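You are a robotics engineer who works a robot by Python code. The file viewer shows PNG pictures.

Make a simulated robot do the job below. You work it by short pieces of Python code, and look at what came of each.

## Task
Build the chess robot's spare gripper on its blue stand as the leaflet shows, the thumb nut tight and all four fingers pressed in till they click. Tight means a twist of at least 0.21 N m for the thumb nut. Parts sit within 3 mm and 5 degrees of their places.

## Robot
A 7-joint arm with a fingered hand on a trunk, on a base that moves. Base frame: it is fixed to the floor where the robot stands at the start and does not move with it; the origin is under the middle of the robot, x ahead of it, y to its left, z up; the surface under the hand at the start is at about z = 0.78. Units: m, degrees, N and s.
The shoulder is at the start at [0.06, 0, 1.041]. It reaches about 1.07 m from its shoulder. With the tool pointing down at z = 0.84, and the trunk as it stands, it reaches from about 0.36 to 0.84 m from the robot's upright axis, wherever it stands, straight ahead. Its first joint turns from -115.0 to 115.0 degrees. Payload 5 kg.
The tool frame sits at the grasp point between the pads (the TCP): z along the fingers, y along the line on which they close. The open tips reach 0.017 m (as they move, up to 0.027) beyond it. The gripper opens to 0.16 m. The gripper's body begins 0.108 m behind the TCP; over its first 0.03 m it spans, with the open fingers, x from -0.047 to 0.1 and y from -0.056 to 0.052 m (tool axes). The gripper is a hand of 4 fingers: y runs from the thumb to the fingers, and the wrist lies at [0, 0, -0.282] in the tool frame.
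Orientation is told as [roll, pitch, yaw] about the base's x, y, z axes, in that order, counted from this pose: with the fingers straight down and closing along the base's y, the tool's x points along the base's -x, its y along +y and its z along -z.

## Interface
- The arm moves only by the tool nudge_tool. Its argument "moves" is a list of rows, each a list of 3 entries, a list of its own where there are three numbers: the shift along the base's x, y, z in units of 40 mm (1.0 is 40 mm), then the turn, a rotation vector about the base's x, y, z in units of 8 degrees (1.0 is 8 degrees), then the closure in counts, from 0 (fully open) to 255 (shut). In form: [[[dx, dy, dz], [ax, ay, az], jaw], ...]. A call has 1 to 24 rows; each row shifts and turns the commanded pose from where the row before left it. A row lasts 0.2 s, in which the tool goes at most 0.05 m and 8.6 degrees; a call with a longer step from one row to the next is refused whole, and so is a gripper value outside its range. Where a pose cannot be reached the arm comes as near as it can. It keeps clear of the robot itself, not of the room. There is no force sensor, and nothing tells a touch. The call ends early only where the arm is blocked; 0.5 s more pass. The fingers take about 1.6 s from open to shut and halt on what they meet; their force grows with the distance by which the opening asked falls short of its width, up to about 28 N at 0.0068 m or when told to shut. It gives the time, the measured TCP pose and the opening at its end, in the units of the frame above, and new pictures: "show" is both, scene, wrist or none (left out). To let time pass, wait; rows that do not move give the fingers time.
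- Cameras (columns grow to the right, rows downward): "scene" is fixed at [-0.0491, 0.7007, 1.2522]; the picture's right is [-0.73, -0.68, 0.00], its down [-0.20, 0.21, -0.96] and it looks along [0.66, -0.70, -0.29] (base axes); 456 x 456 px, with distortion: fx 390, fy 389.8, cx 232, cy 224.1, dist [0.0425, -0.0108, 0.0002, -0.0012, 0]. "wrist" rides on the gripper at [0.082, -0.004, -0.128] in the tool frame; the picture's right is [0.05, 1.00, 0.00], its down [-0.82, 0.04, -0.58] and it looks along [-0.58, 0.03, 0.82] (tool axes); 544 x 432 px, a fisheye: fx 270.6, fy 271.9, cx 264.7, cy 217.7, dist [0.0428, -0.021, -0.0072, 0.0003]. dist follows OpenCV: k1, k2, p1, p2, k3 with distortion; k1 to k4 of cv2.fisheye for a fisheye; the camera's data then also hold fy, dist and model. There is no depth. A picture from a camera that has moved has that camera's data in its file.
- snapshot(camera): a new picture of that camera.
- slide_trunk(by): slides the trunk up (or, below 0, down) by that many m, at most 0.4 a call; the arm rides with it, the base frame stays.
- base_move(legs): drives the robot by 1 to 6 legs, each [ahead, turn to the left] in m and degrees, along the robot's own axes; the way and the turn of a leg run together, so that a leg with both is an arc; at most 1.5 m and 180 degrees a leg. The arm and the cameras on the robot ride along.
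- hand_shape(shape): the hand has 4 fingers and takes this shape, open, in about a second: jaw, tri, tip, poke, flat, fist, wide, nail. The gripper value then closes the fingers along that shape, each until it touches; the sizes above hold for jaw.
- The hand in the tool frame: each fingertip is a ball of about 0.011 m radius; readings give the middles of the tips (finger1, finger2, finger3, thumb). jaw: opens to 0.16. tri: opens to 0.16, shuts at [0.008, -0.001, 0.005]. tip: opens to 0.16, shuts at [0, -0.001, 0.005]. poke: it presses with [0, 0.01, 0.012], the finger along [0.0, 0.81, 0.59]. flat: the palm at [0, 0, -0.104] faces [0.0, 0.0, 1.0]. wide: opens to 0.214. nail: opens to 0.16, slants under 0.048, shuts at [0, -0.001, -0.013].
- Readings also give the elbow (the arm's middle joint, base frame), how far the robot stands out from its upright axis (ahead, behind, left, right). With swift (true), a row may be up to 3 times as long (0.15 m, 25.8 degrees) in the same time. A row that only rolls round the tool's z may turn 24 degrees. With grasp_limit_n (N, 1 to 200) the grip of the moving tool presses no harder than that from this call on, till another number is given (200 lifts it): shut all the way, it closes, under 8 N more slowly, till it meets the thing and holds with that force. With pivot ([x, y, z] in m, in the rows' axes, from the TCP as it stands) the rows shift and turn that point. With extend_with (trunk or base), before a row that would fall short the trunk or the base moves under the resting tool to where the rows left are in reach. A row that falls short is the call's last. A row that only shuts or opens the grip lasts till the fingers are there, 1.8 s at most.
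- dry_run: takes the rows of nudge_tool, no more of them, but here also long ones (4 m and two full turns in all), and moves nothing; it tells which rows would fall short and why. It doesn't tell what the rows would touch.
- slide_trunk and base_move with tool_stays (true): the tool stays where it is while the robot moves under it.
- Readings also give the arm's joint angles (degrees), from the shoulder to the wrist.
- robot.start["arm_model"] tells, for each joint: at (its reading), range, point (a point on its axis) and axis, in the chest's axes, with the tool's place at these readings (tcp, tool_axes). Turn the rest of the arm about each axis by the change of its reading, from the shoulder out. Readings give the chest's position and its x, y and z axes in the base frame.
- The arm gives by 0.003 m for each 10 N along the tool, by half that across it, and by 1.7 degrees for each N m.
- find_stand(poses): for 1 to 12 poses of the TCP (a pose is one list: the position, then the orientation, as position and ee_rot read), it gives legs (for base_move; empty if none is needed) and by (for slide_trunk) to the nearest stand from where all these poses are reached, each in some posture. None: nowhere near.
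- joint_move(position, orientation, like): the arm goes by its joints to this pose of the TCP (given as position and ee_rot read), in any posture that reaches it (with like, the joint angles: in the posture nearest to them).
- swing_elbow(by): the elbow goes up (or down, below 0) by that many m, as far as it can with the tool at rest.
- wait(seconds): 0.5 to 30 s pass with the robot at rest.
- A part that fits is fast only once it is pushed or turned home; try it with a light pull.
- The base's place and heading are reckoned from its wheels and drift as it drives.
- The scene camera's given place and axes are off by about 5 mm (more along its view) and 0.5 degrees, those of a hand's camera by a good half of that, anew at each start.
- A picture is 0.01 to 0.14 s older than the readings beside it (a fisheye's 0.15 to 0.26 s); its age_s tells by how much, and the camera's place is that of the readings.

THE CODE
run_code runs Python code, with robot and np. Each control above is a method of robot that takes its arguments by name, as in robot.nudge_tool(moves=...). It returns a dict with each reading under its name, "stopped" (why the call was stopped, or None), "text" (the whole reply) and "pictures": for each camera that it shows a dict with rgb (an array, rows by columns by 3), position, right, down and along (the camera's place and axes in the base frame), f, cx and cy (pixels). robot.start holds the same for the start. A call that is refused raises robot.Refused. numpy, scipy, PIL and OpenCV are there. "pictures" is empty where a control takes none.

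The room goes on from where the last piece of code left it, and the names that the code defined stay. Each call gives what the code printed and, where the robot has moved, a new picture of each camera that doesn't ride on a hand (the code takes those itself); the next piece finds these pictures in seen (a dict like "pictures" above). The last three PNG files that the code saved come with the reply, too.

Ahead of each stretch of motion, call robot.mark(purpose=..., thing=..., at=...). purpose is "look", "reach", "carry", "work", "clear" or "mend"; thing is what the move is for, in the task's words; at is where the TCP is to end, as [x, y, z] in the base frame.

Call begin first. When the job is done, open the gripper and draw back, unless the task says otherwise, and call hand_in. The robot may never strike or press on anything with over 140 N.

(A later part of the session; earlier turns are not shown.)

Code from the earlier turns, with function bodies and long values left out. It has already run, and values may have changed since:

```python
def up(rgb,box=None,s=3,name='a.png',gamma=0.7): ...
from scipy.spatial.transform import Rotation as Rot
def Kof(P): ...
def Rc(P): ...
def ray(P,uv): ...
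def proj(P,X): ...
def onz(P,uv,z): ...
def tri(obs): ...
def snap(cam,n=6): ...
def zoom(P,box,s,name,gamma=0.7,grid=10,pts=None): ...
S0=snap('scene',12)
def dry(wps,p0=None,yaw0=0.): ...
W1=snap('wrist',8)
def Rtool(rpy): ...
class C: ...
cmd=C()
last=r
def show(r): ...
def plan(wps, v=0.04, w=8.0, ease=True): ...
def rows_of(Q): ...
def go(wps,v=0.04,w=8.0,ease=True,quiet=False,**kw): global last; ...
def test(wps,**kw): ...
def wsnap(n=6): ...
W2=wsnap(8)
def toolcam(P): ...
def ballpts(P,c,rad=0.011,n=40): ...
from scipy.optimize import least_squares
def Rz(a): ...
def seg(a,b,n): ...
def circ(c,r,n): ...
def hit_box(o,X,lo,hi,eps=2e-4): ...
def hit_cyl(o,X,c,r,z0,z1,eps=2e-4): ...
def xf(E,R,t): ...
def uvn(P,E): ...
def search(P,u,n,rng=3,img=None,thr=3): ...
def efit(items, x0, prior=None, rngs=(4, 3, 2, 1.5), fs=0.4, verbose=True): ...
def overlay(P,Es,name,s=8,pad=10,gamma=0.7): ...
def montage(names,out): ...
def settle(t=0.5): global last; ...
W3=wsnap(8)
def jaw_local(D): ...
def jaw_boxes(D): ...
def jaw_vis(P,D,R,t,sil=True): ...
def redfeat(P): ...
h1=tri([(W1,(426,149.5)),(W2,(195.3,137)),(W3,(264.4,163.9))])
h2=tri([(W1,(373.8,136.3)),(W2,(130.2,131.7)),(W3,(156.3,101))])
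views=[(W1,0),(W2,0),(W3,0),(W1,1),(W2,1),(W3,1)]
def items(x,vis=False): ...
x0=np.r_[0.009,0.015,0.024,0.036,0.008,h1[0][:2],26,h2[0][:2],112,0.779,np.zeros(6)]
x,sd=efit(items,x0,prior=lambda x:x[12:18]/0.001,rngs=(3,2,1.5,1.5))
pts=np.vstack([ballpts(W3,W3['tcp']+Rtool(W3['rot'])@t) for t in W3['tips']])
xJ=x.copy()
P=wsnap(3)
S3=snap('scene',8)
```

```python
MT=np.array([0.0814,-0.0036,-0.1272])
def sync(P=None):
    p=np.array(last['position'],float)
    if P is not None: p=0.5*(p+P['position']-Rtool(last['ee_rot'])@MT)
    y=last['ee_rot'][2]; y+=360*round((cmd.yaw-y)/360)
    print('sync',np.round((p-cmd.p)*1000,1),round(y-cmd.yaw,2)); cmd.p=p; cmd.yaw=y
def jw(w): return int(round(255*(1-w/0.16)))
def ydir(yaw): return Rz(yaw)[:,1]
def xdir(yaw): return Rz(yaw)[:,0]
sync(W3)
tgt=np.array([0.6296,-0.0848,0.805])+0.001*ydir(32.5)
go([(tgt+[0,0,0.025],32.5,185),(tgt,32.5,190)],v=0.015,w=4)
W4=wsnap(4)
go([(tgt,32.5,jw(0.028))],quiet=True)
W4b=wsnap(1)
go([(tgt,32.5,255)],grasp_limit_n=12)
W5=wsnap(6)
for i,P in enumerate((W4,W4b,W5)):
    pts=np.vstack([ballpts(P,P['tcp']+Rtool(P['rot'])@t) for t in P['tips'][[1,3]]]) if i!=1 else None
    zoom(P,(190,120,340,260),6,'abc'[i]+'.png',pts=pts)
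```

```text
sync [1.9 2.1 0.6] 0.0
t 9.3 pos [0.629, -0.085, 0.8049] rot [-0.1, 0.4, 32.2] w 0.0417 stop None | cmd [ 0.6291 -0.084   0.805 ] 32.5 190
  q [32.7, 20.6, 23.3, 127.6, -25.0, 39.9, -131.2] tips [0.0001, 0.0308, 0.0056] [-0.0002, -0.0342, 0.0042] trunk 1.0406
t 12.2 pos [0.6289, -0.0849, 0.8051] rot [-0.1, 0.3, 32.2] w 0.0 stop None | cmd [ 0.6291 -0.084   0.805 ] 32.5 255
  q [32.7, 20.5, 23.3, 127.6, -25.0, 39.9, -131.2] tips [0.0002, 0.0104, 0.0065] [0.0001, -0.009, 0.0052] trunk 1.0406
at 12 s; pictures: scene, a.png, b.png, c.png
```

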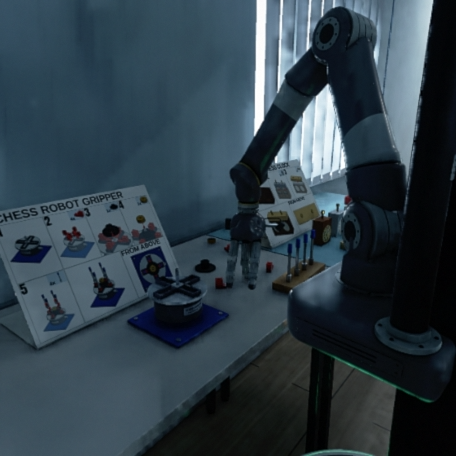

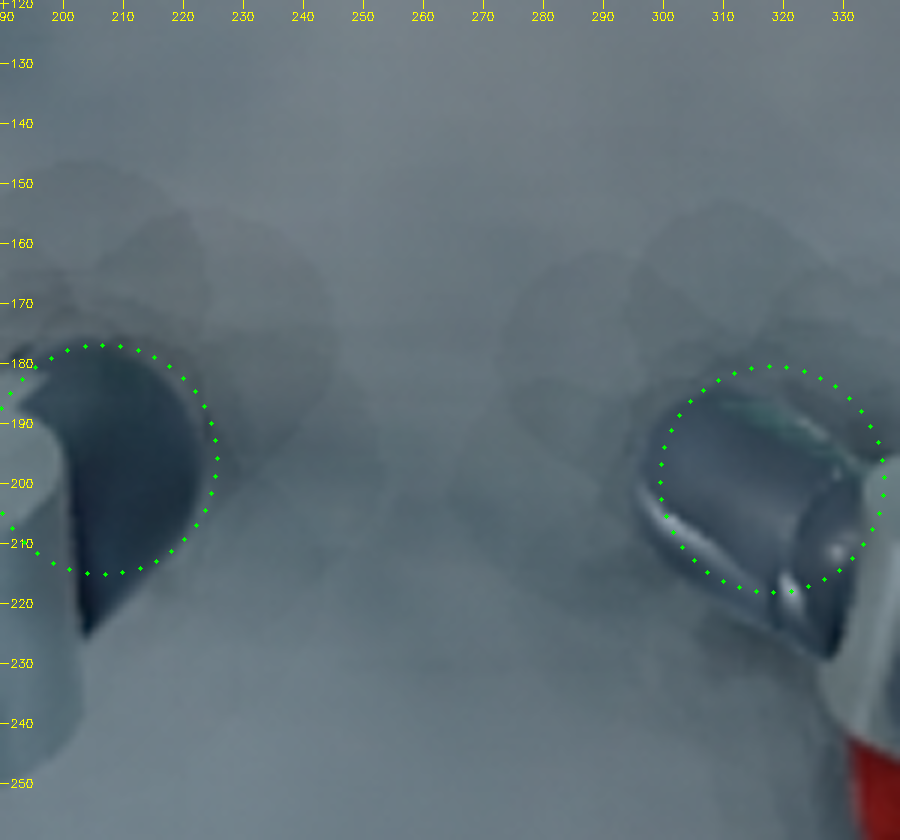

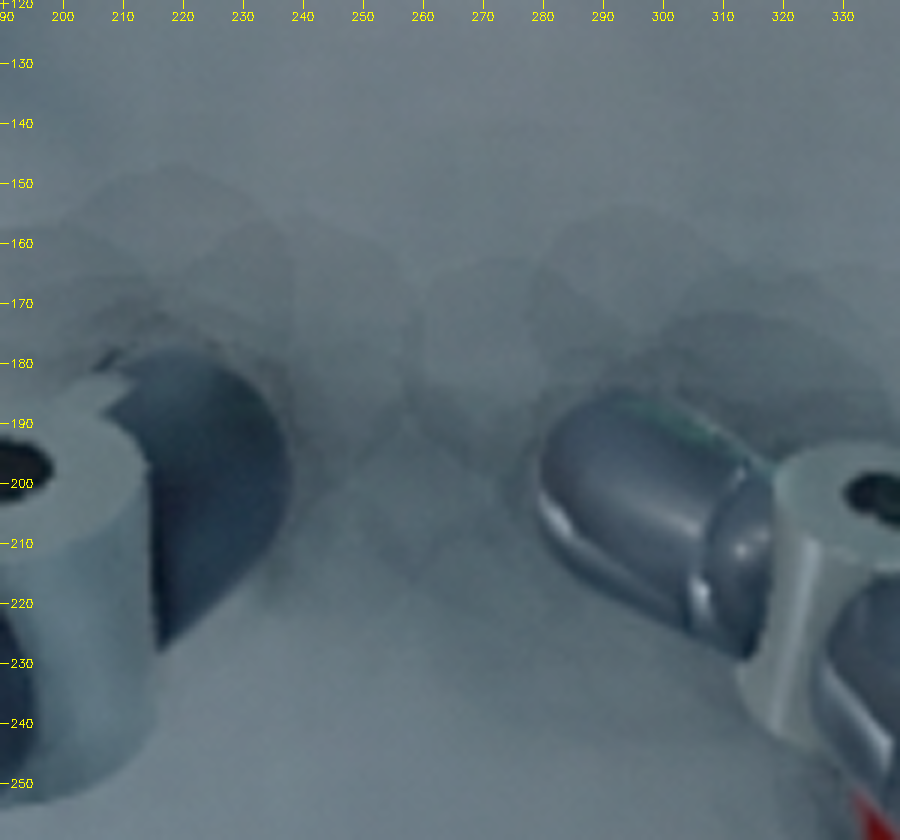

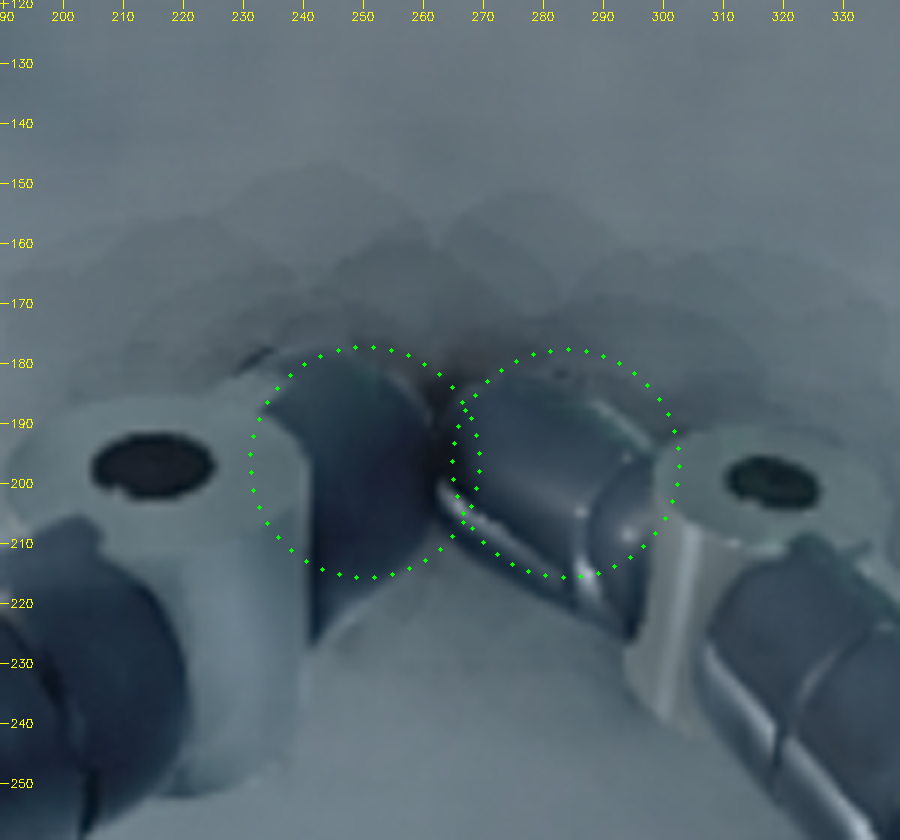

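```python
S5=snap('scene',8)
zoom(W4,(0,0,544,432),2,'a.png',grid=20); zoom(S5,(180,200,330,310),7,'b.png'); zoom(W5,(0,0,544,432),2,'c.png',grid=20)
print(last['text'])
```

```text
clock: 12.2
position: [0.6289, -0.0849, 0.8051]
ee_rot: [-0.1, 0.3, 32.2]
width: 0.0
shape: tip
fingertips: [[0.0304, 0.125, -0.0147], [0.0002, 0.0104, 0.0065], [-0.0304, 0.1243, -0.0152], [0.0001, -0.009, 0.0052]]
joint angles: [32.7, 20.5, 23.3, 127.6, -25.0, 39.9, -131.2]
elbow: [0.377, -0.0782, 1.3912]
joints allow a turn about the tool's z of: [360.0, -70.0]
trunk travel left (down, up): [-0.65, 0.34]
robot x, y, heading: [0.1648, 0.0018, -0.1]
stands out: [0.522, 0.302, 0.345, 0.345]
chest position: [0.1659, 0.0, 1.0406]
chest axes: [[1.0, -0.0011, -0.0001], [0.0011, 1.0, 0.0], [0.0001, 0.0, 1.0]]
at 12 s; pictures: a.png, b.png, c.png
```

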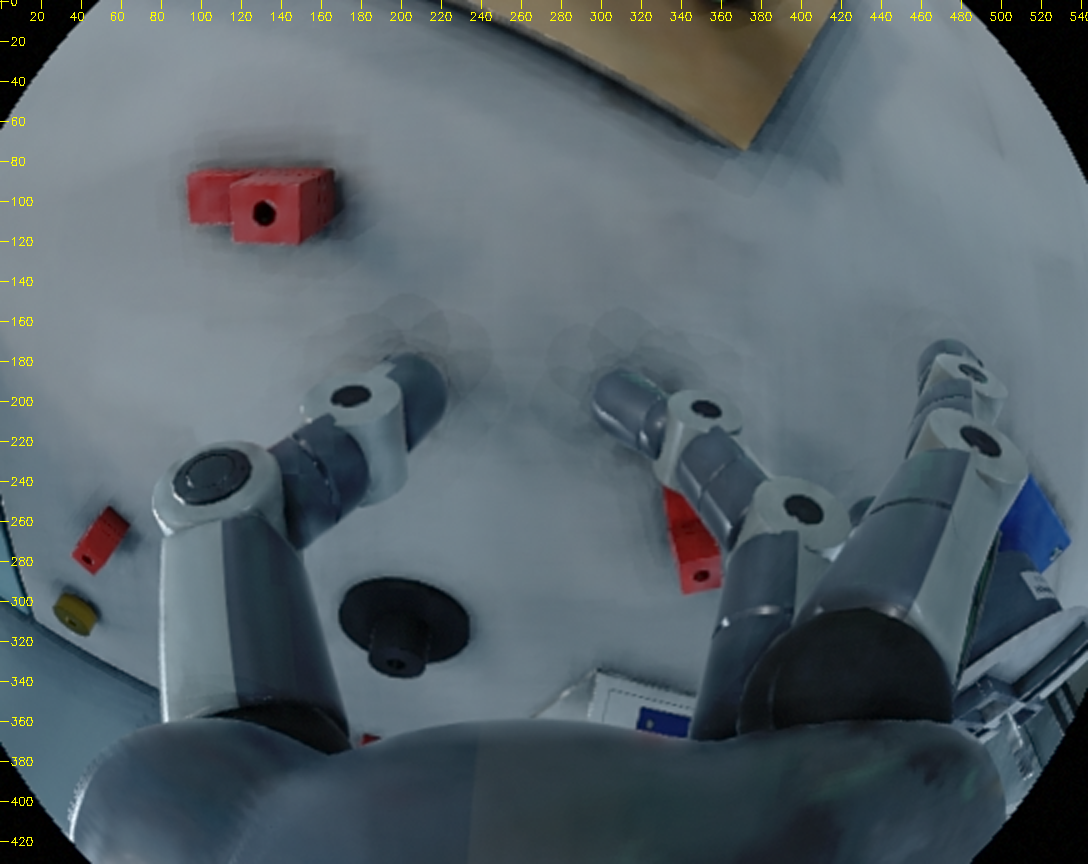

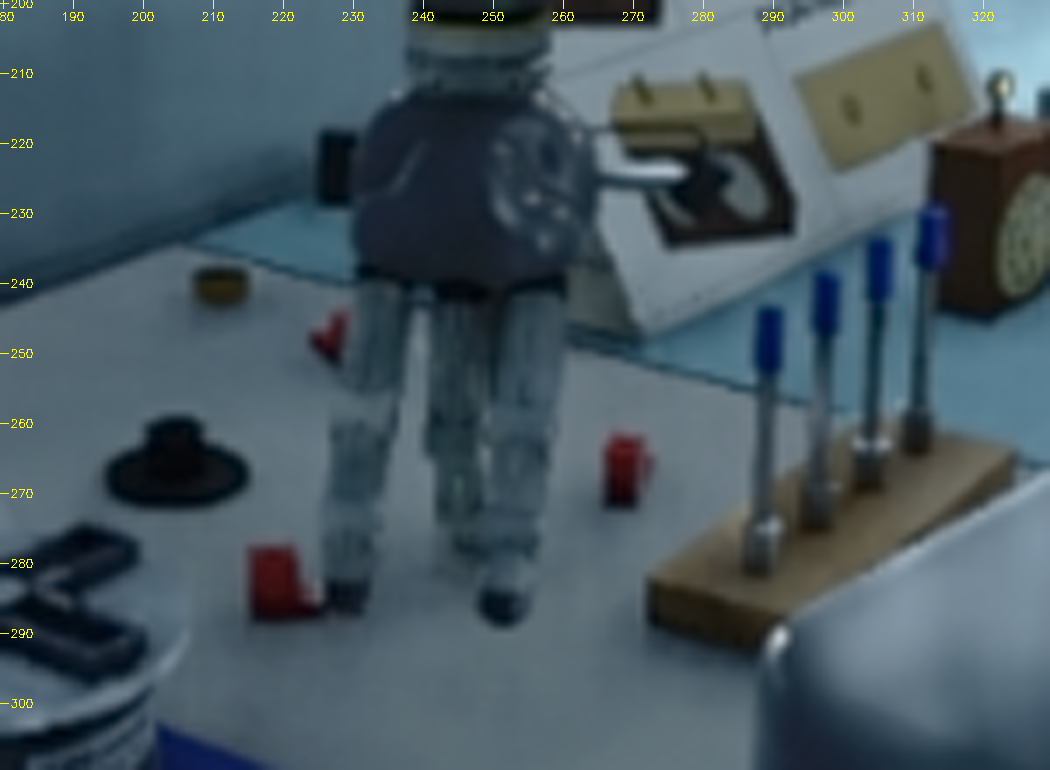

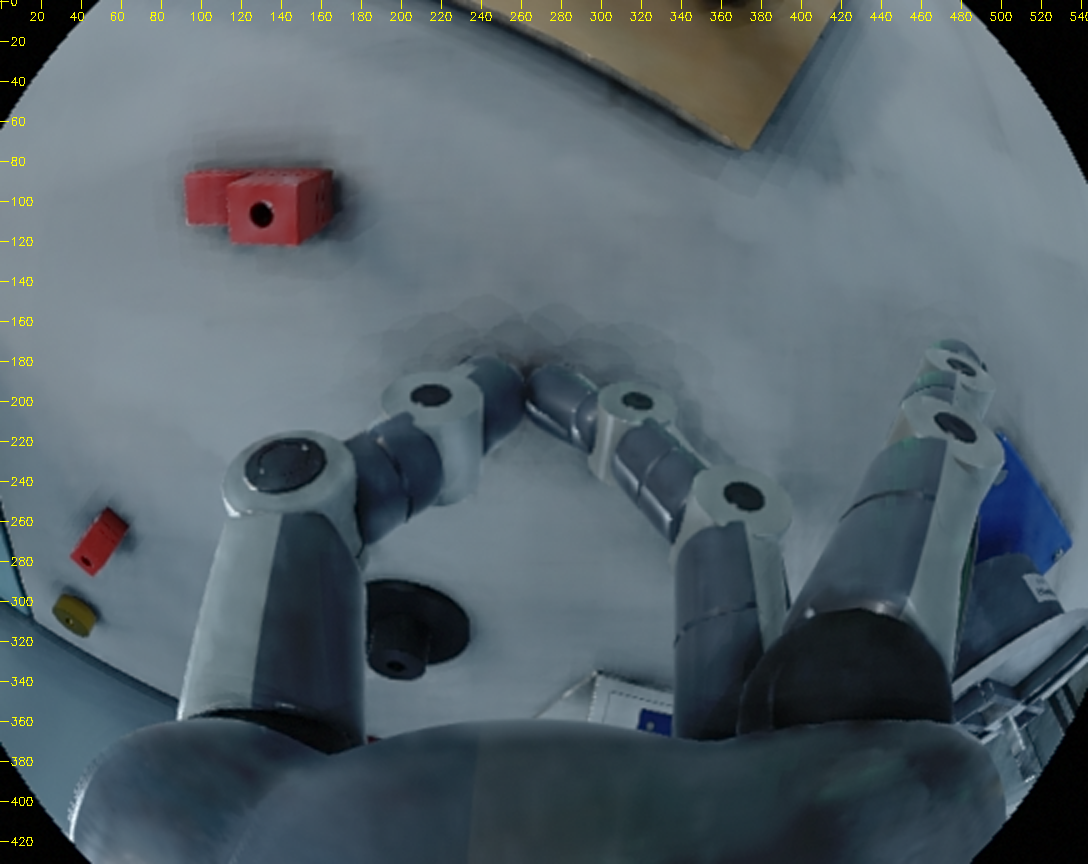

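```python
print(W4['tips'],W3['tips'])
h=tri([(W4,(350.5,287)),(S5,(218.5,278.7))]); print(h, onz(W4,[(350.5,287)],0.8048))
hp=onz(W4,[(350.5,287)],0.8048)[0]
def setjaw(j): cmd.j=j
robot.mark(purpose='mend',thing='red jaw 1',at=[float(hp[0]),float(hp[1]),0.805])
setjaw(175)
go([([cmd.p[0],cmd.p[1],0.85],32,175),([hp[0],hp[1],0.86],32,175)],v=0.025,w=6)
ims=[]
for i in range(4):
    last=robot.wait(seconds=0.5); P=wsnap(2); print(last['clock'],last['width'],last['fingertips'],P['age_s'])
    pts=np.vstack([ballpts(P,P['tcp']+Rtool(P['rot'])@t) for t in P['tips'][[1,3]]])
    zoom(P,(170,100,370,240),3,f't{i}.png',pts=pts,grid=20)
montage(['t0.png','t1.png'],'a.png');montage(['t2.png','t3.png'],'b.png')
W6=wsnap(8); zoom(W6,(0,0,544,432),2,'c.png',grid=20)
```

```text
[[ 0.0308  0.1252 -0.0163]
 [ 0.0001  0.0308  0.0056]
 [-0.0299  0.1255 -0.0156]
 [-0.0002 -0.0342  0.0042]] [[ 0.0295  0.1226 -0.0127]
 [-0.0001  0.0323  0.0057]
 [-0.0291  0.1226 -0.0131]
 [-0.0002 -0.0351  0.0048]]
(array([0.6515, 0.0102, 0.8026]), [array([ 0.6, -3. ]), array([-0.6, -0.6])]) [[0.6526 0.0101 0.8048]]
t 14.2 pos [0.6537, 0.0068, 0.8608] rot [0.4, -0.2, 33.0] w 0.0501 stop None | cmd [0.6526 0.0101 0.86  ] 32.0 175
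  q [25.3, 16.1, 28.9, 123.4, -23.9, 50.3, -125.8] tips [0.0009, 0.0356, 0.007] [-0.0002, -0.0382, 0.0043] trunk 1.0407
14.7 0.0501 [[0.0304, 0.125, -0.0147], [0.0009, 0.0356, 0.007], [-0.0299, 0.1218, -0.0137], [-0.0002, -0.0382, 0.0043]] 0.224
15.2 0.0501 [[0.0304, 0.125, -0.0147], [0.0009, 0.0356, 0.007], [-0.0303, 0.122, -0.0115], [-0.0002, -0.0382, 0.0043]] 0.199
15.8 0.0501 [[0.0304, 0.125, -0.0147], [0.0009, 0.0356, 0.007], [-0.0298, 0.123, -0.0126], [-0.0002, -0.0382, 0.0043]] 0.208
16.3 0.0501 [[0.0304, 0.125, -0.0147], [0.0009, 0.0356, 0.007], [-0.0302, 0.123, -0.0137], [-0.0002, -0.0382, 0.0043]] 0.217
at 16 s; pictures: scene, a.png, b.png, c.png
```

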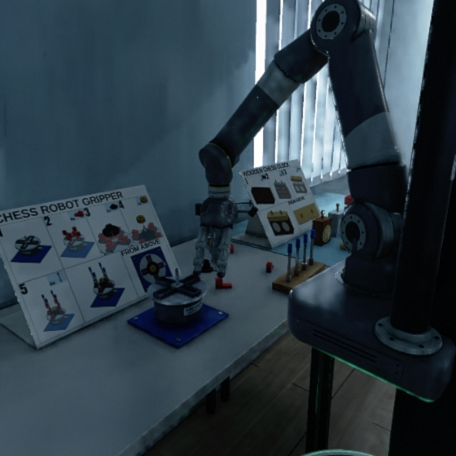

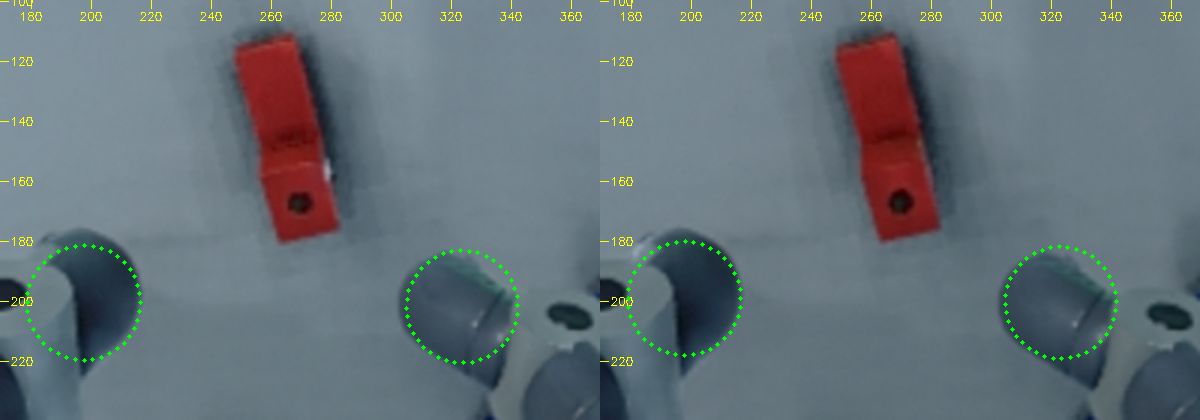

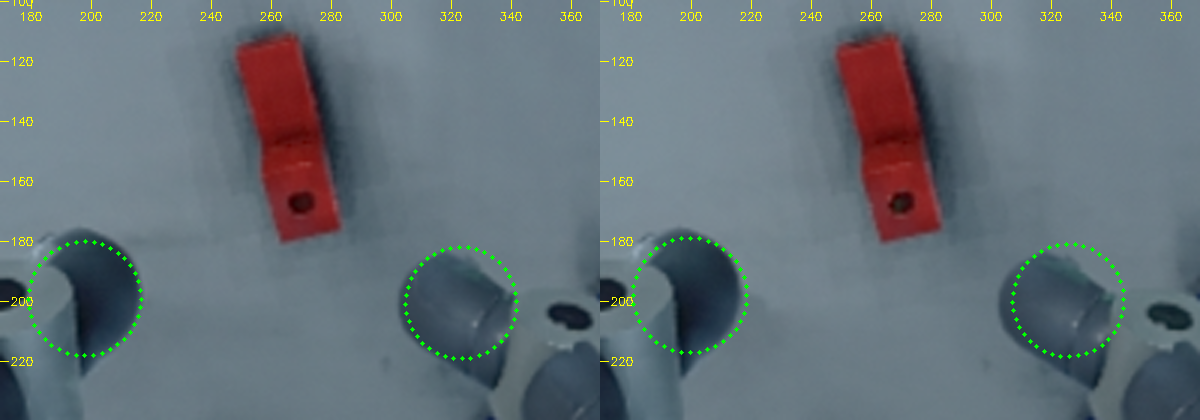

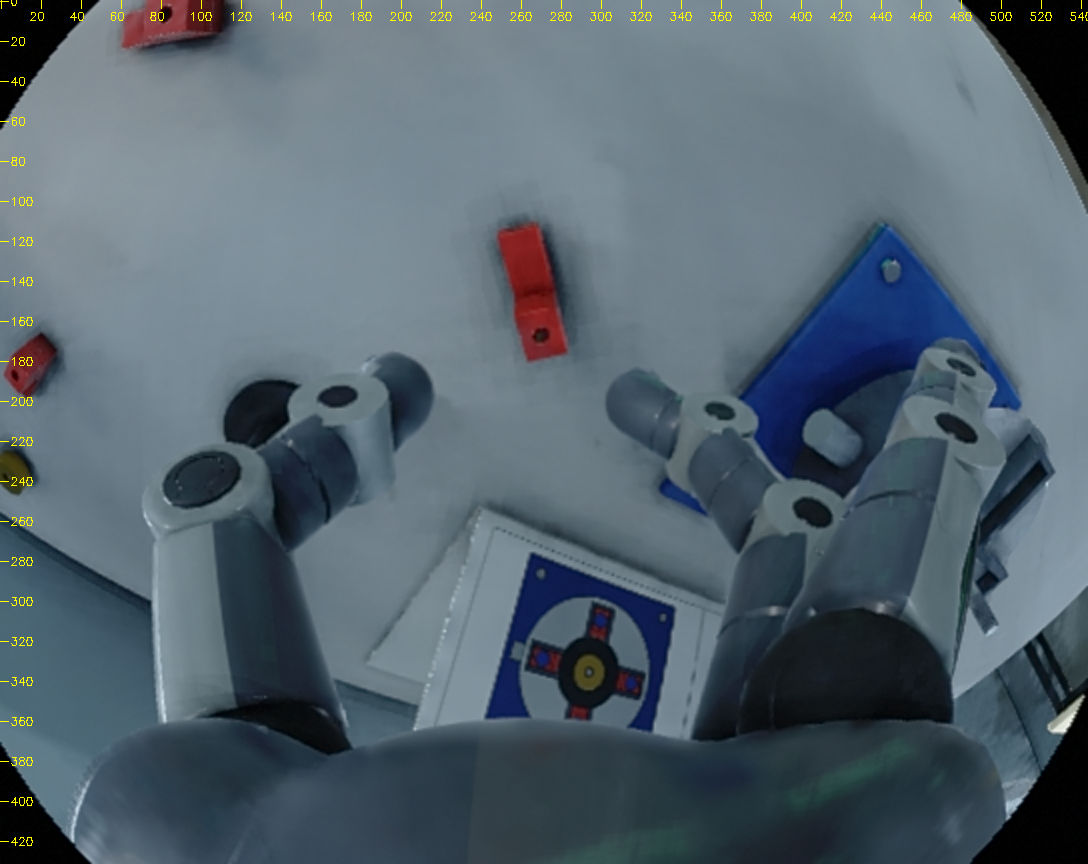

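```python
DJ=xJ[:5].copy(); ZT=0.7772
def fitjaw(Ps,x0,z=None,name='a.png',rngs=(4,3,2,1.5),D=None):
    D=DJ if D is None else D
    def items(x,vis=False):
        t=np.r_[x[0],x[1],x[3]]; R=Rz(x[2])
        return [jaw_vis(P,D,R,t) if vis else (P,xf(jaw_local(D),R,t)) for P in Ps]
    z=ZT if z is None else z
    x,sd=efit(items,np.r_[x0,z],prior=lambda x:[(x[3]-z)/0.0003],rngs=rngs)
    if name:
        for i,((P,E),v) in enumerate(zip(items(x),items(x,True))): overlay(P,[E[v]],f't{i}.png',s=7)
        montage([f't{i}.png' for i in range(len(Ps))],name)
    print('jaw',x); return x
def jawinit(P,hole,foot,z=None):
    z=ZT if z is None else z
    a=onz(P,[hole],z+DJ[2])[0]; b=onz(P,[foot],z+DJ[4])[0]; d=a-b
    return [a[0],a[1],np.degrees(np.arctan2(d[1],d[0]))]
j1=fitjaw([W6],jawinit(W6,(270,167.3),(258.5,113.5)))
print('leaflet corner',tri([(W2,(292,214)),(W6,(239,253)),(W3,(313,293.5))]), onz(W6,[(183,331)],0.778))
d=ray(S0,[(144.5,184.5)])[0]
for y in (0.04,0.06,0.08): print('top',S0['position']+d*(y-S0['position'][1])/d[1])
print('edge', tri([(W2,(297.5,355)),(W6,(209,362))]))
print(onz(W2,[(160,304),(290,306.5)],0.778),onz(W1,[(270,308),(350,304)],0.778))
```

```text
n [59] med [0.11]
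jaw [ 0.6525  0.0113 50.1644  0.7773]
leaflet corner (array([0.7585, 0.0508, 0.7788]), [array([-0.5,  1.1]), array([ 0.6, -0.4]), array([ 0.5, -0.6])]) [[0.9496 0.0686 0.778 ]]
top [0.9283 0.04   1.0301]
top [0.8987 0.06   1.0369]
top [0.8691 0.08   1.0436]
edge (array([0.8412, 0.0599, 0.9177]), [array([  0.8, -33.5]), array([-15.5,  44. ])])
[[ 1.0163 -0.2159  0.778 ]
 [ 0.9963  0.0748  0.778 ]] [[ 1.0257 -0.288   0.778 ]
 [ 1.011  -0.1047  0.778 ]]
at 16 s; pictures: t0.png, a.png
```

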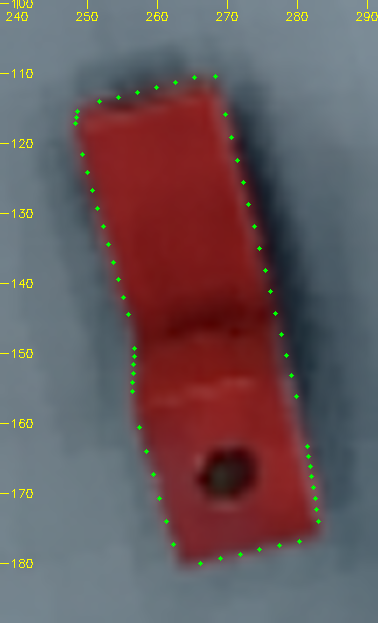

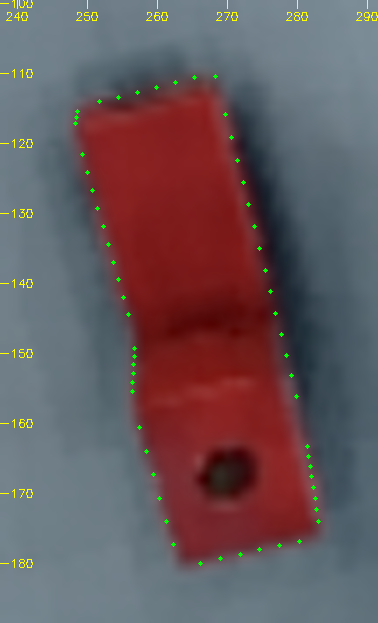

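```python
sync(W6)
tgt=np.r_[j1[:2],0.805]+0.001*ydir(-130)
print(test([([0.645,0.005,0.895],-20),([0.645,0.005,0.895],-85),(tgt+[0,0,0.04],-130),(tgt,-130)]))
go([([0.645,0.005,0.895],0,None),([0.645,0.005,0.895],-90,None),(tgt+[0,0,0.04],-130,None)],w=8.4)
settle(); W7=wsnap(8); S7=snap('scene',4)
pts=np.vstack([ballpts(W7,W7['tcp']+Rtool(W7['rot'])@t) for t in W7['tips']])
zoom(W7,(0,0,544,432),2,'c.png',grid=20,pts=pts)
j1b=fitjaw([W7],j1[:3],rngs=(8,6,4,3,2,1.5))
```

```text
sync [ 0.7 -3.7  0.7] 0.8
every row is in reach
fingertips at the last pose, as now bent (base frame): [[0.766, -0.046, 0.819], [0.679, -0.011, 0.797], [0.725, -0.091, 0.818], [0.623, 0.037, 0.8]]
t 21.0 pos [0.652, 0.0145, 0.8433] rot [0.2, 0.1, -131.0] w 0.0501 stop None | cmd [0.6532 0.0107 0.845 ] -130.0 175
  q [4.4, 16.1, 6.9, 124.3, -15.0, 46.1, 33.4] tips [0.0009, 0.0356, 0.007] [-0.0002, -0.0382, 0.0043] trunk 1.0407
t 21.5 pos [0.6521, 0.0144, 0.8433] rot [0.2, 0.1, -130.9] w 0.0501 stop None | cmd [0.6532 0.0107 0.845 ] -130.0 175
  q [4.4, 16.0, 6.9, 124.3, -15.0, 46.1, 33.3] tips [0.0009, 0.0356, 0.007] [-0.0002, -0.0382, 0.0043] trunk 1.0407
n [52] med [0.17]
jaw [ 0.6467  0.0131 50.3233  0.7772]
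at 21 s; pictures: scene, c.png, t0.png, a.png
```

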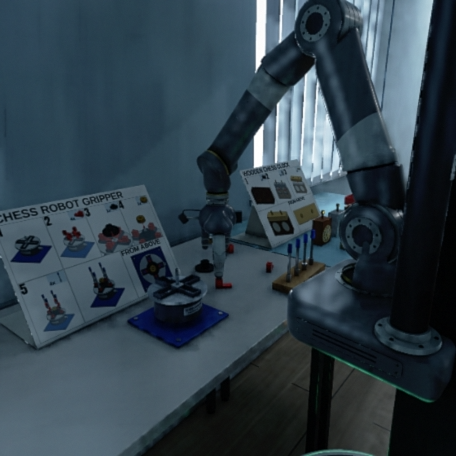

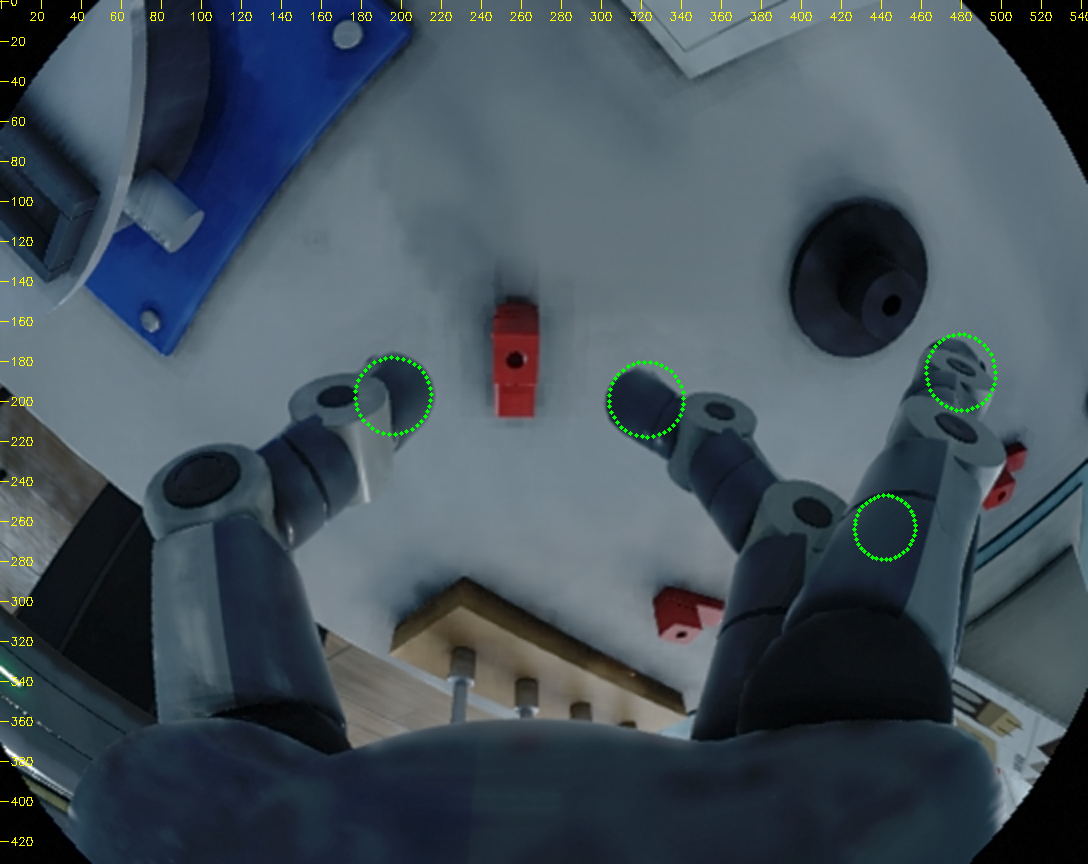

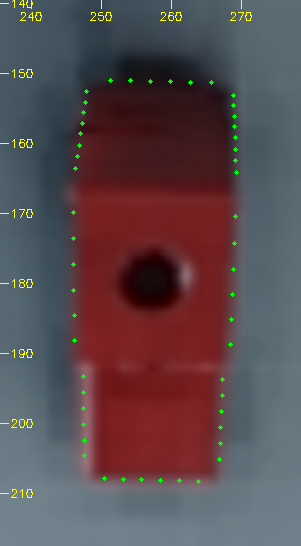

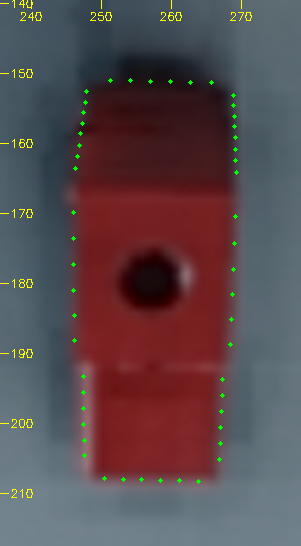

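```python
def blob(P,uv,rad=5,dark=True,ch=0):
    im=P['rgb'][...,ch]; u,v=uv
    for it in range(4):
        x0,y0=int(round(u)),int(round(v)); R=int(rad+1); ys,xs=np.mgrid[max(0,y0-R):min(im.shape[0],y0+R+1),max(0,x0-R):min(im.shape[1],x0+R+1)]
        a=im[ys,xs]*(-1 if dark else 1); rr=np.hypot(xs-u,ys-v); ring=np.median(a[(rr>rad-1)&(rr<=rad+.5)]); pk=np.percentile(a[rr<rad-1],90)
        w=np.clip((a-ring)/(pk-ring+1e-9)*2-0.5,0,1)*(rr<=rad); u,v=(w*xs).sum()/w.sum(),(w*ys).sum()/w.sum()
    return (u,v)
V={'W1':W1,'W2':W2,'W3':W3,'W4':W4,'W6':W6,'W7':W7}
OBS={'j2':{'W1':(373.8,136.3,4),'W2':(130.2,131.7,4),'W3':(156.3,101,7),'W4':(132,105.5,9),'W7':(340,316.5,4)},
 'j1o':{'W1':(427,149.8,3.5),'W2':(195.3,137,4),'W3':(264.4,163.9,7)},
 'j1':{'W4':(350.5,287,5),'W6':(270,167.3,7),'W7':(257.2,179.5,7)},
 'disc':{'W2':(222.3,231.6,4),'W3':(223,292,5),'W4':(197.5,331,5),'W7':(445.5,151.5,8)},
 'j3':{'W1':(324.5,246.5,3),'W2':(134.5,246,2.5),'W4':(43,279,3.5),'W7':(500,247.5,3)},
 'sA':{'W1':(518.5,118.3,0),'W2':(362,74,0),'W6':(445.5,135,0),'W7':(75,160,0)},
 'sB':{'W1':(499,187,0),'W2':(352,174.5,0),'W7':(173,17,0)},
 'lc':{'W2':(292,214,0),'W3':(313,293.5,0),'W6':(239,253,0),'W7':(345.5,39,0)}}
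OB={k:{w:((blob(V[w],o[:2],o[2]),0.3) if o[2] else (o[:2],1.0)) for w,o in d.items()} for k,d in OBS.items()}
for k,d in OB.items(): print(k,{w:np.round(o[0],1).tolist() for w,o in d.items()})
MR=toolcam(W2)[1]; u_,s_,vt_=np.linalg.svd(np.mean([toolcam(P)[1] for P in V.values()],0)); MR=u_@vt_
MT=np.mean([toolcam(P)[0] for P in V.values()],0); print(MT,np.std([toolcam(P)[0] for P in V.values()],0))
def toolpose(P):
    # mean of the reading and of the pose implied by the camera's data
    Ra=Rtool(P['rot']); Rb=Rc(P)@MR.T; R=Rot.from_matrix([Ra,Rb]).mean(weights=[0.3,0.7]).as_matrix()
    return 0.5*(P['tcp']+P['position']-Rb@MT),R
def camP(P,m,d=np.zeros(6)):
    p,R=toolpose(P); R=Rot.from_rotvec(np.radians(d[3:])).as_matrix()@R; p=p+d[:3]
    Rm=R@Rot.from_rotvec(np.radians(m[3:6])).as_matrix()@MR; Q=dict(P); Q['position']=p+R@(MT+m[:3]); Q['right'],Q['down'],Q['along']=Rm.T; Q['tp']=p;Q['tR']=R
    return Q
names=list(OB); vn=list(V)
X0=np.array([tri([(V[w],o[0]) for w,o in OB[k].items()])[0] for k in names])
def res(x,pr=False):
    m=x[:6]; d=x[6:6+6*len(vn)].reshape(-1,6); X=x[6+6*len(vn):].reshape(-1,3); Q={w:camP(V[w],m,d[i]) for i,w in enumerate(vn)}; r=[]
    for k,Xk in zip(names,X):
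        e=[(proj(Q[w],Xk)[0]-o[0])/o[1] for w,o in OB[k].items()]; r+=e
        if pr: print(k,Xk,np.round(e,1).tolist())
    return np.r_[np.concatenate(r),m[:3]/0.002,m[3:]/0.3,(d[:,:3]/0.0006).ravel(),(d[:,3:]/0.1).ravel()]
sol=least_squares(res,np.r_[np.zeros(6+6*len(vn)),X0.ravel()],x_scale='jac',loss='soft_l1'); res(sol.x,True)
print('mount',sol.x[:6],np.sqrt(np.diag(np.linalg.inv(sol.jac.T@sol.jac)))[:6]); print(sol.x[6:6+6*len(vn)].reshape(-1,6))
MC=sol.x[:6].copy()
```

```text
j2 {'W1': [374.4, 136.2], 'W2': [130.3, 131.8], 'W3': [156.2, 101.5], 'W4': [131.6, 106.5], 'W7': [340.3, 316.9]}
j1o {'W1': [427.2, 150.1], 'W2': [195.2, 137.0], 'W3': [264.2, 163.8]}
j1 {'W4': [350.6, 287.5], 'W6': [270.1, 167.3], 'W7': [257.1, 179.6]}
disc {'W2': [222.0, 231.7], 'W3': [223.1, 292.2], 'W4': [197.8, 331.8], 'W7': [445.5, 152.2]}
j3 {'W1': [323.8, 248.8], 'W2': [132.2, 245.9], 'W4': [43.1, 279.5], 'W7': [500.4, 247.6]}
sA {'W1': [518.5, 118.3], 'W2': [362, 74], 'W6': [445.5, 135.0], 'W7': [75, 160]}
sB {'W1': [499, 187], 'W2': [352.0, 174.5], 'W7': [173, 17]}
lc {'W2': [292, 214], 'W3': [313.0, 293.5], 'W6': [239, 253], 'W7': [345.5, 39.0]}
[ 0.0809 -0.0037 -0.1275] [0.0004 0.001  0.0006]
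j2 [ 0.6182 -0.1714  0.8045] [[0.3, 0.2], [-0.1, -0.4], [0.2, -0.2], [-0.3, 0.1], [0.0, -0.3]]
j1o [ 0.6268 -0.0822  0.805 ] [[-0.2, 0.3], [-0.1, -0.3], [0.1, 0.1]]
j1 [0.6495 0.013  0.8046] [[0.3, 0.3], [-0.2, -0.4], [0.1, -0.2]]
disc [ 0.7769 -0.0528  0.8029] [[0.0, 0.6], [-0.3, -0.0], [0.5, -0.3], [0.0, 0.1]]
j3 [ 0.8164 -0.2092  0.8049] [[-0.5, -0.3], [5.9, 0.5], [-0.2, -0.0], [-0.2, 0.3]]
sA [0.5361 0.1205 0.7867] [[-0.1, -0.6], [-0.3, -0.0], [-0.3, 0.3], [-0.4, 0.1]]
sB [0.6758 0.1325 0.788 ] [[-0.2, -0.0], [-0.2, 0.1], [-0.1, -0.0]]
lc [0.7543 0.0518 0.7804] [[-1.7, 0.4], [0.1, -0.4], [0.6, 0.3], [0.0, -0.1]]
mount [ 0.0015  0.0028 -0.     -0.0313  0.1215 -0.0236] [0.0008 0.0006 0.002  0.0957 0.1231 0.1616]
[[ 0.0001 -0.0002 -0.0001 -0.0285  0.0014 -0.0413]
 [ 0.0003  0.0002  0.0001  0.0214 -0.0556  0.088 ]
 [-0.0005  0.     -0.0002  0.0033  0.0147 -0.0394]
 [ 0.      0.0002  0.001  -0.0076  0.0162  0.0617]
 [-0.0001 -0.0004 -0.0002 -0.0075 -0.0032  0.0008]
 [ 0.      0.0001 -0.0001  0.0189 -0.0131 -0.0545]]
at 21 s; pictures: none, as the robot has not moved
```

```python
def wsnap0(n=6):
    P=snap('wrist',n); P['tcp']=np.array(last['position']); P['rot']=np.array(last['ee_rot']); P['tips']=np.array(last['fingertips']); P['cmd']=np.r_[cmd.p,cmd.yaw]; P['q']=last['joint angles']
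    return P
RAW=[]
def wsnap(n=6):
    P=wsnap0(n); RAW.append(P); Q=camP(P,MC); Q['raw']=P; return Q
def yawof(R,ref): 
    y=np.degrees(np.arctan2(-R[1,0],-R[0,0])); return y+360*round((ref-y)/360)
def sync(Q=None):
    if Q is None: p=np.array(last['position'],float); y=last['ee_rot'][2]; y+=360*round((cmd.yaw-y)/360)
    else: p=Q['tp'].copy(); y=yawof(Q['tR'],cmd.yaw)
    print('sync',np.round((p-cmd.p)*1000,1),round(y-cmd.yaw,2)); cmd.p=p; cmd.yaw=y
def balls(Q,idx=(1,3)): return np.vstack([ballpts(Q,Q['tp']+Q['tR']@Q['tips'][i]) for i in idx])
def intool(Q,X): return Q['tR'].T@(np.array(X)-Q['tp'])
Q7=camP(W7,MC); j1=fitjaw([Q7],[0.6495,0.013,50.3],name=None); sync(Q7)
tgt=np.r_[j1[:2],0.805]+0.001*ydir(-129.7)
go([(tgt+[0,0,0.025],-129.7,None),(tgt,-129.7,None)],v=0.012,w=4)
Q8=wsnap(6); zoom(Q8,(150,120,380,280),5,'a.png',pts=balls(Q8)); zoom(Q8,(0,0,544,432),2,'b.png',grid=20)
j1c=fitjaw([Q8],j1[:3],name='c.png'); print(intool(Q8,[*j1c[:2],ZT+DJ[2]]))
```

```text
n [52] med [0.18]
jaw [ 0.6498  0.013  50.2156  0.7772]
sync [-0.8  3.4 -1.8] -0.87
t 22.9 pos [0.6507, 0.0118, 0.806] rot [0.2, 0.1, -129.5] w 0.0501 stop None | cmd [0.6505 0.0123 0.805 ] -129.7 175
  q [4.3, 20.3, 6.5, 125.8, -14.2, 39.5, 34.3] tips [0.0009, 0.0356, 0.007] [-0.0002, -0.0382, 0.0043] trunk 1.0407
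n [45] med [0.16]
jaw [ 0.6502  0.0135 50.105   0.7771]
[ 0.0013 -0.0011  0.0009]
at 23 s; pictures: scene, b.png, t0.png, c.png
```

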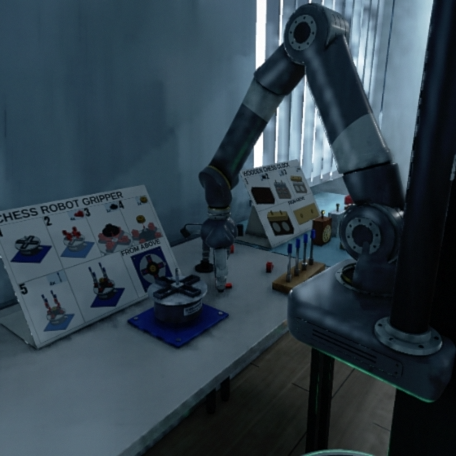

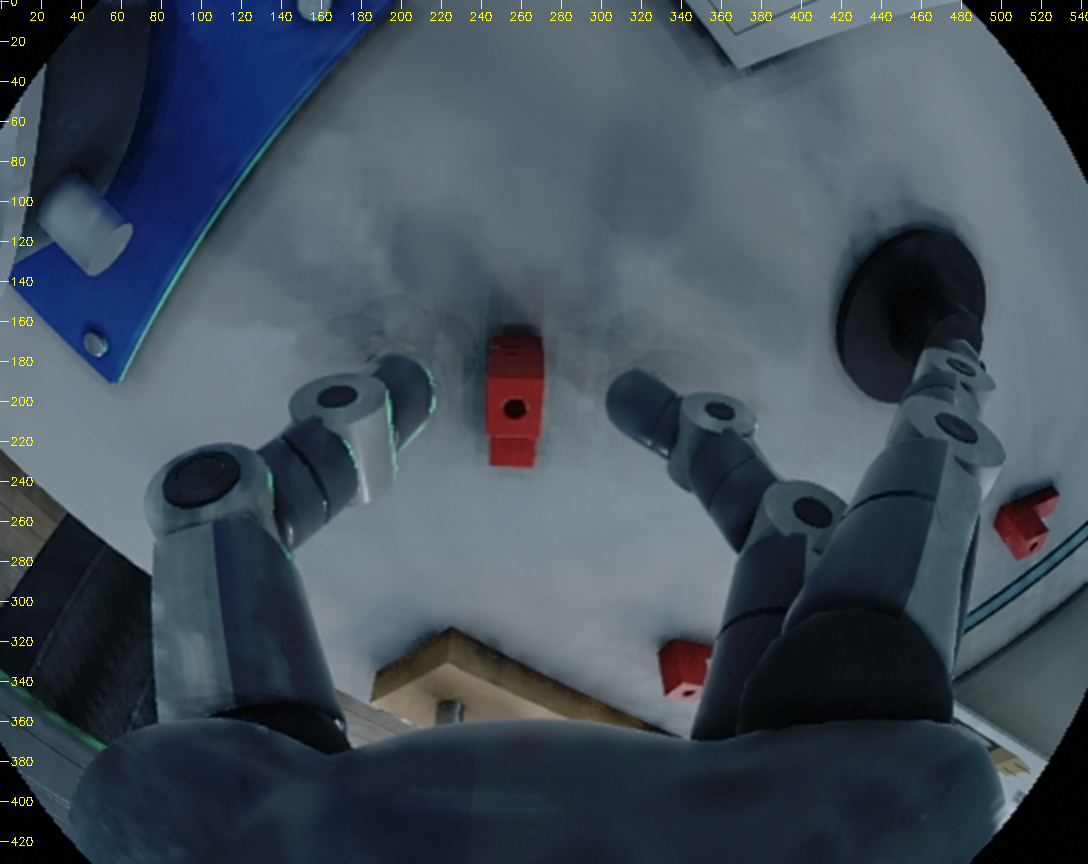

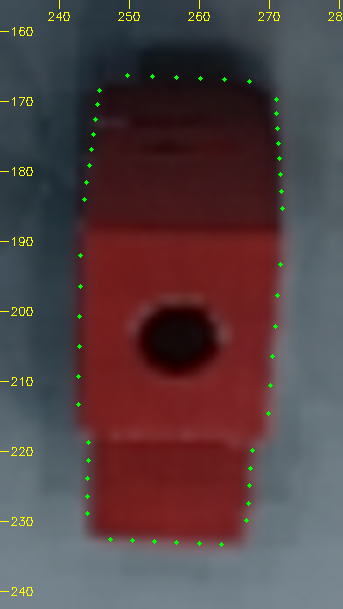

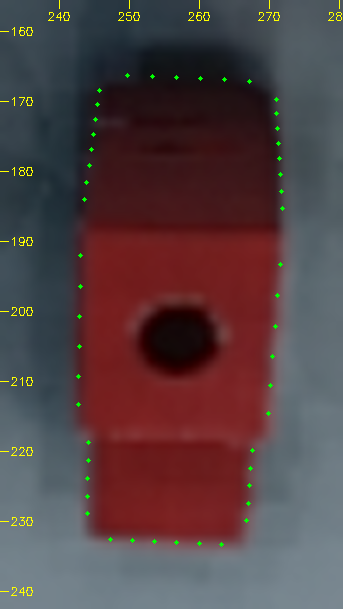

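```python
def grip(j,lim=None,n=1):
    global last
    kw={} if lim is None else {'grasp_limit_n':lim}
    last=robot.nudge_tool(moves=[[[0,0,0],[0,0,0],int(j)]]*n,**kw); cmd.j=int(j); show(last); return last
last=robot.nudge_tool(moves=[[[0,0,-0.0015/0.04],[0,0,0],175],[[0,0,0],[0,0,0],255]],grasp_limit_n=6); cmd.p[2]-=0.0015; cmd.j=255; show(last)
Q9=wsnap(4); zoom(Q9,(170,130,350,270),5,'a.png',pts=balls(Q9))
settle()
Q9=wsnap(6); zoom(Q9,(170,130,350,270),5,'b.png',pts=balls(Q9))
```

```text
t 25.3 pos [0.6505, 0.0111, 0.8038] rot [0.2, 0.1, -129.5] w 0.0108 stop None | cmd [0.6505 0.0123 0.8035] -129.7 255
  q [4.3, 20.4, 6.5, 125.8, -14.1, 39.2, 34.4] tips [0.0003, 0.0163, 0.0072] [0.0, -0.0192, 0.005] trunk 1.0407
t 25.8 pos [0.6503, 0.0112, 0.8036] rot [0.2, 0.1, -129.5] w 0.0118 stop None | cmd [0.6505 0.0123 0.8035] -129.7 255
  q [4.3, 20.4, 6.5, 125.8, -14.1, 39.2, 34.4] tips [0.0001, 0.0147, 0.0058] [0.0, -0.0192, 0.005] trunk 1.0407
at 26 s; pictures: scene, a.png, b.png
```

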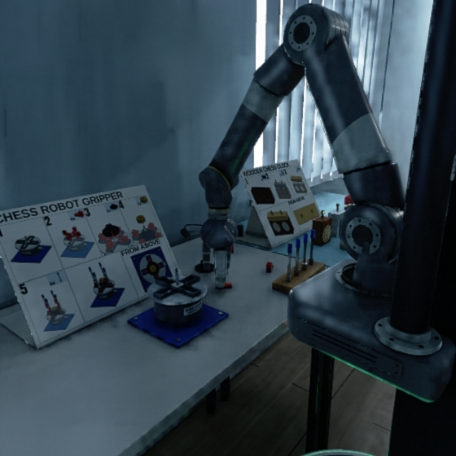

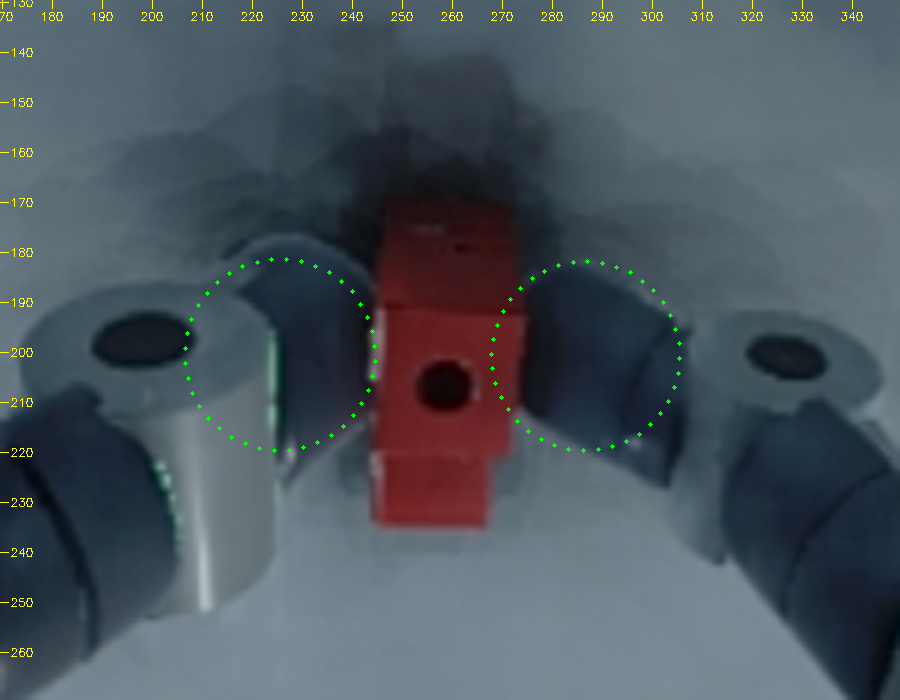

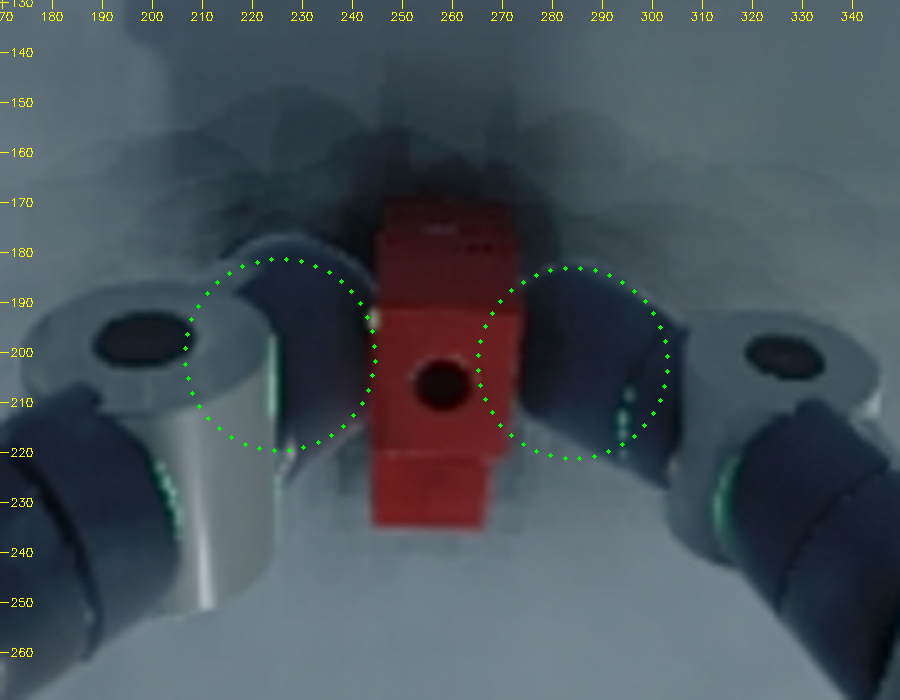

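```python
Q9h=Q9
robot.mark(purpose='carry',thing='red jaw 1',at=[0.647,0.202,0.884])
p=cmd.p.copy()
go([(p+[0,0,0.016],None,None)],v=0.008,ease=False,quiet=True,grasp_limit_n=9)
go([(p+[0.002,0.01,0.10],-137,None),([0.652,0.12,0.935],-160,None),([0.648,0.20,0.93],-175,None)],v=0.03,w=7)
Q10=wsnap(8); zoom(Q10,(0,0,544,432),2,'a.png',grid=20); zoom(Q10,(150,110,370,330),5,'b.png')
S10=snap('scene',8); zoom(S10,(110,200,240,340),7,'c.png')
```

```text
t 29.1 pos [0.6473, 0.199, 0.9296] rot [-0.1, 0.2, -174.8] w 0.0103 stop None | cmd [0.648 0.2   0.93 ] -175.0 255
  q [-16.5, 12.7, 9.9, 113.3, -19.8, 63.2, 95.2] tips [-0.0001, 0.0153, 0.007] [0.0, -0.0192, 0.005] trunk 1.0407
at 29 s; pictures: scene, a.png, b.png, c.png
```

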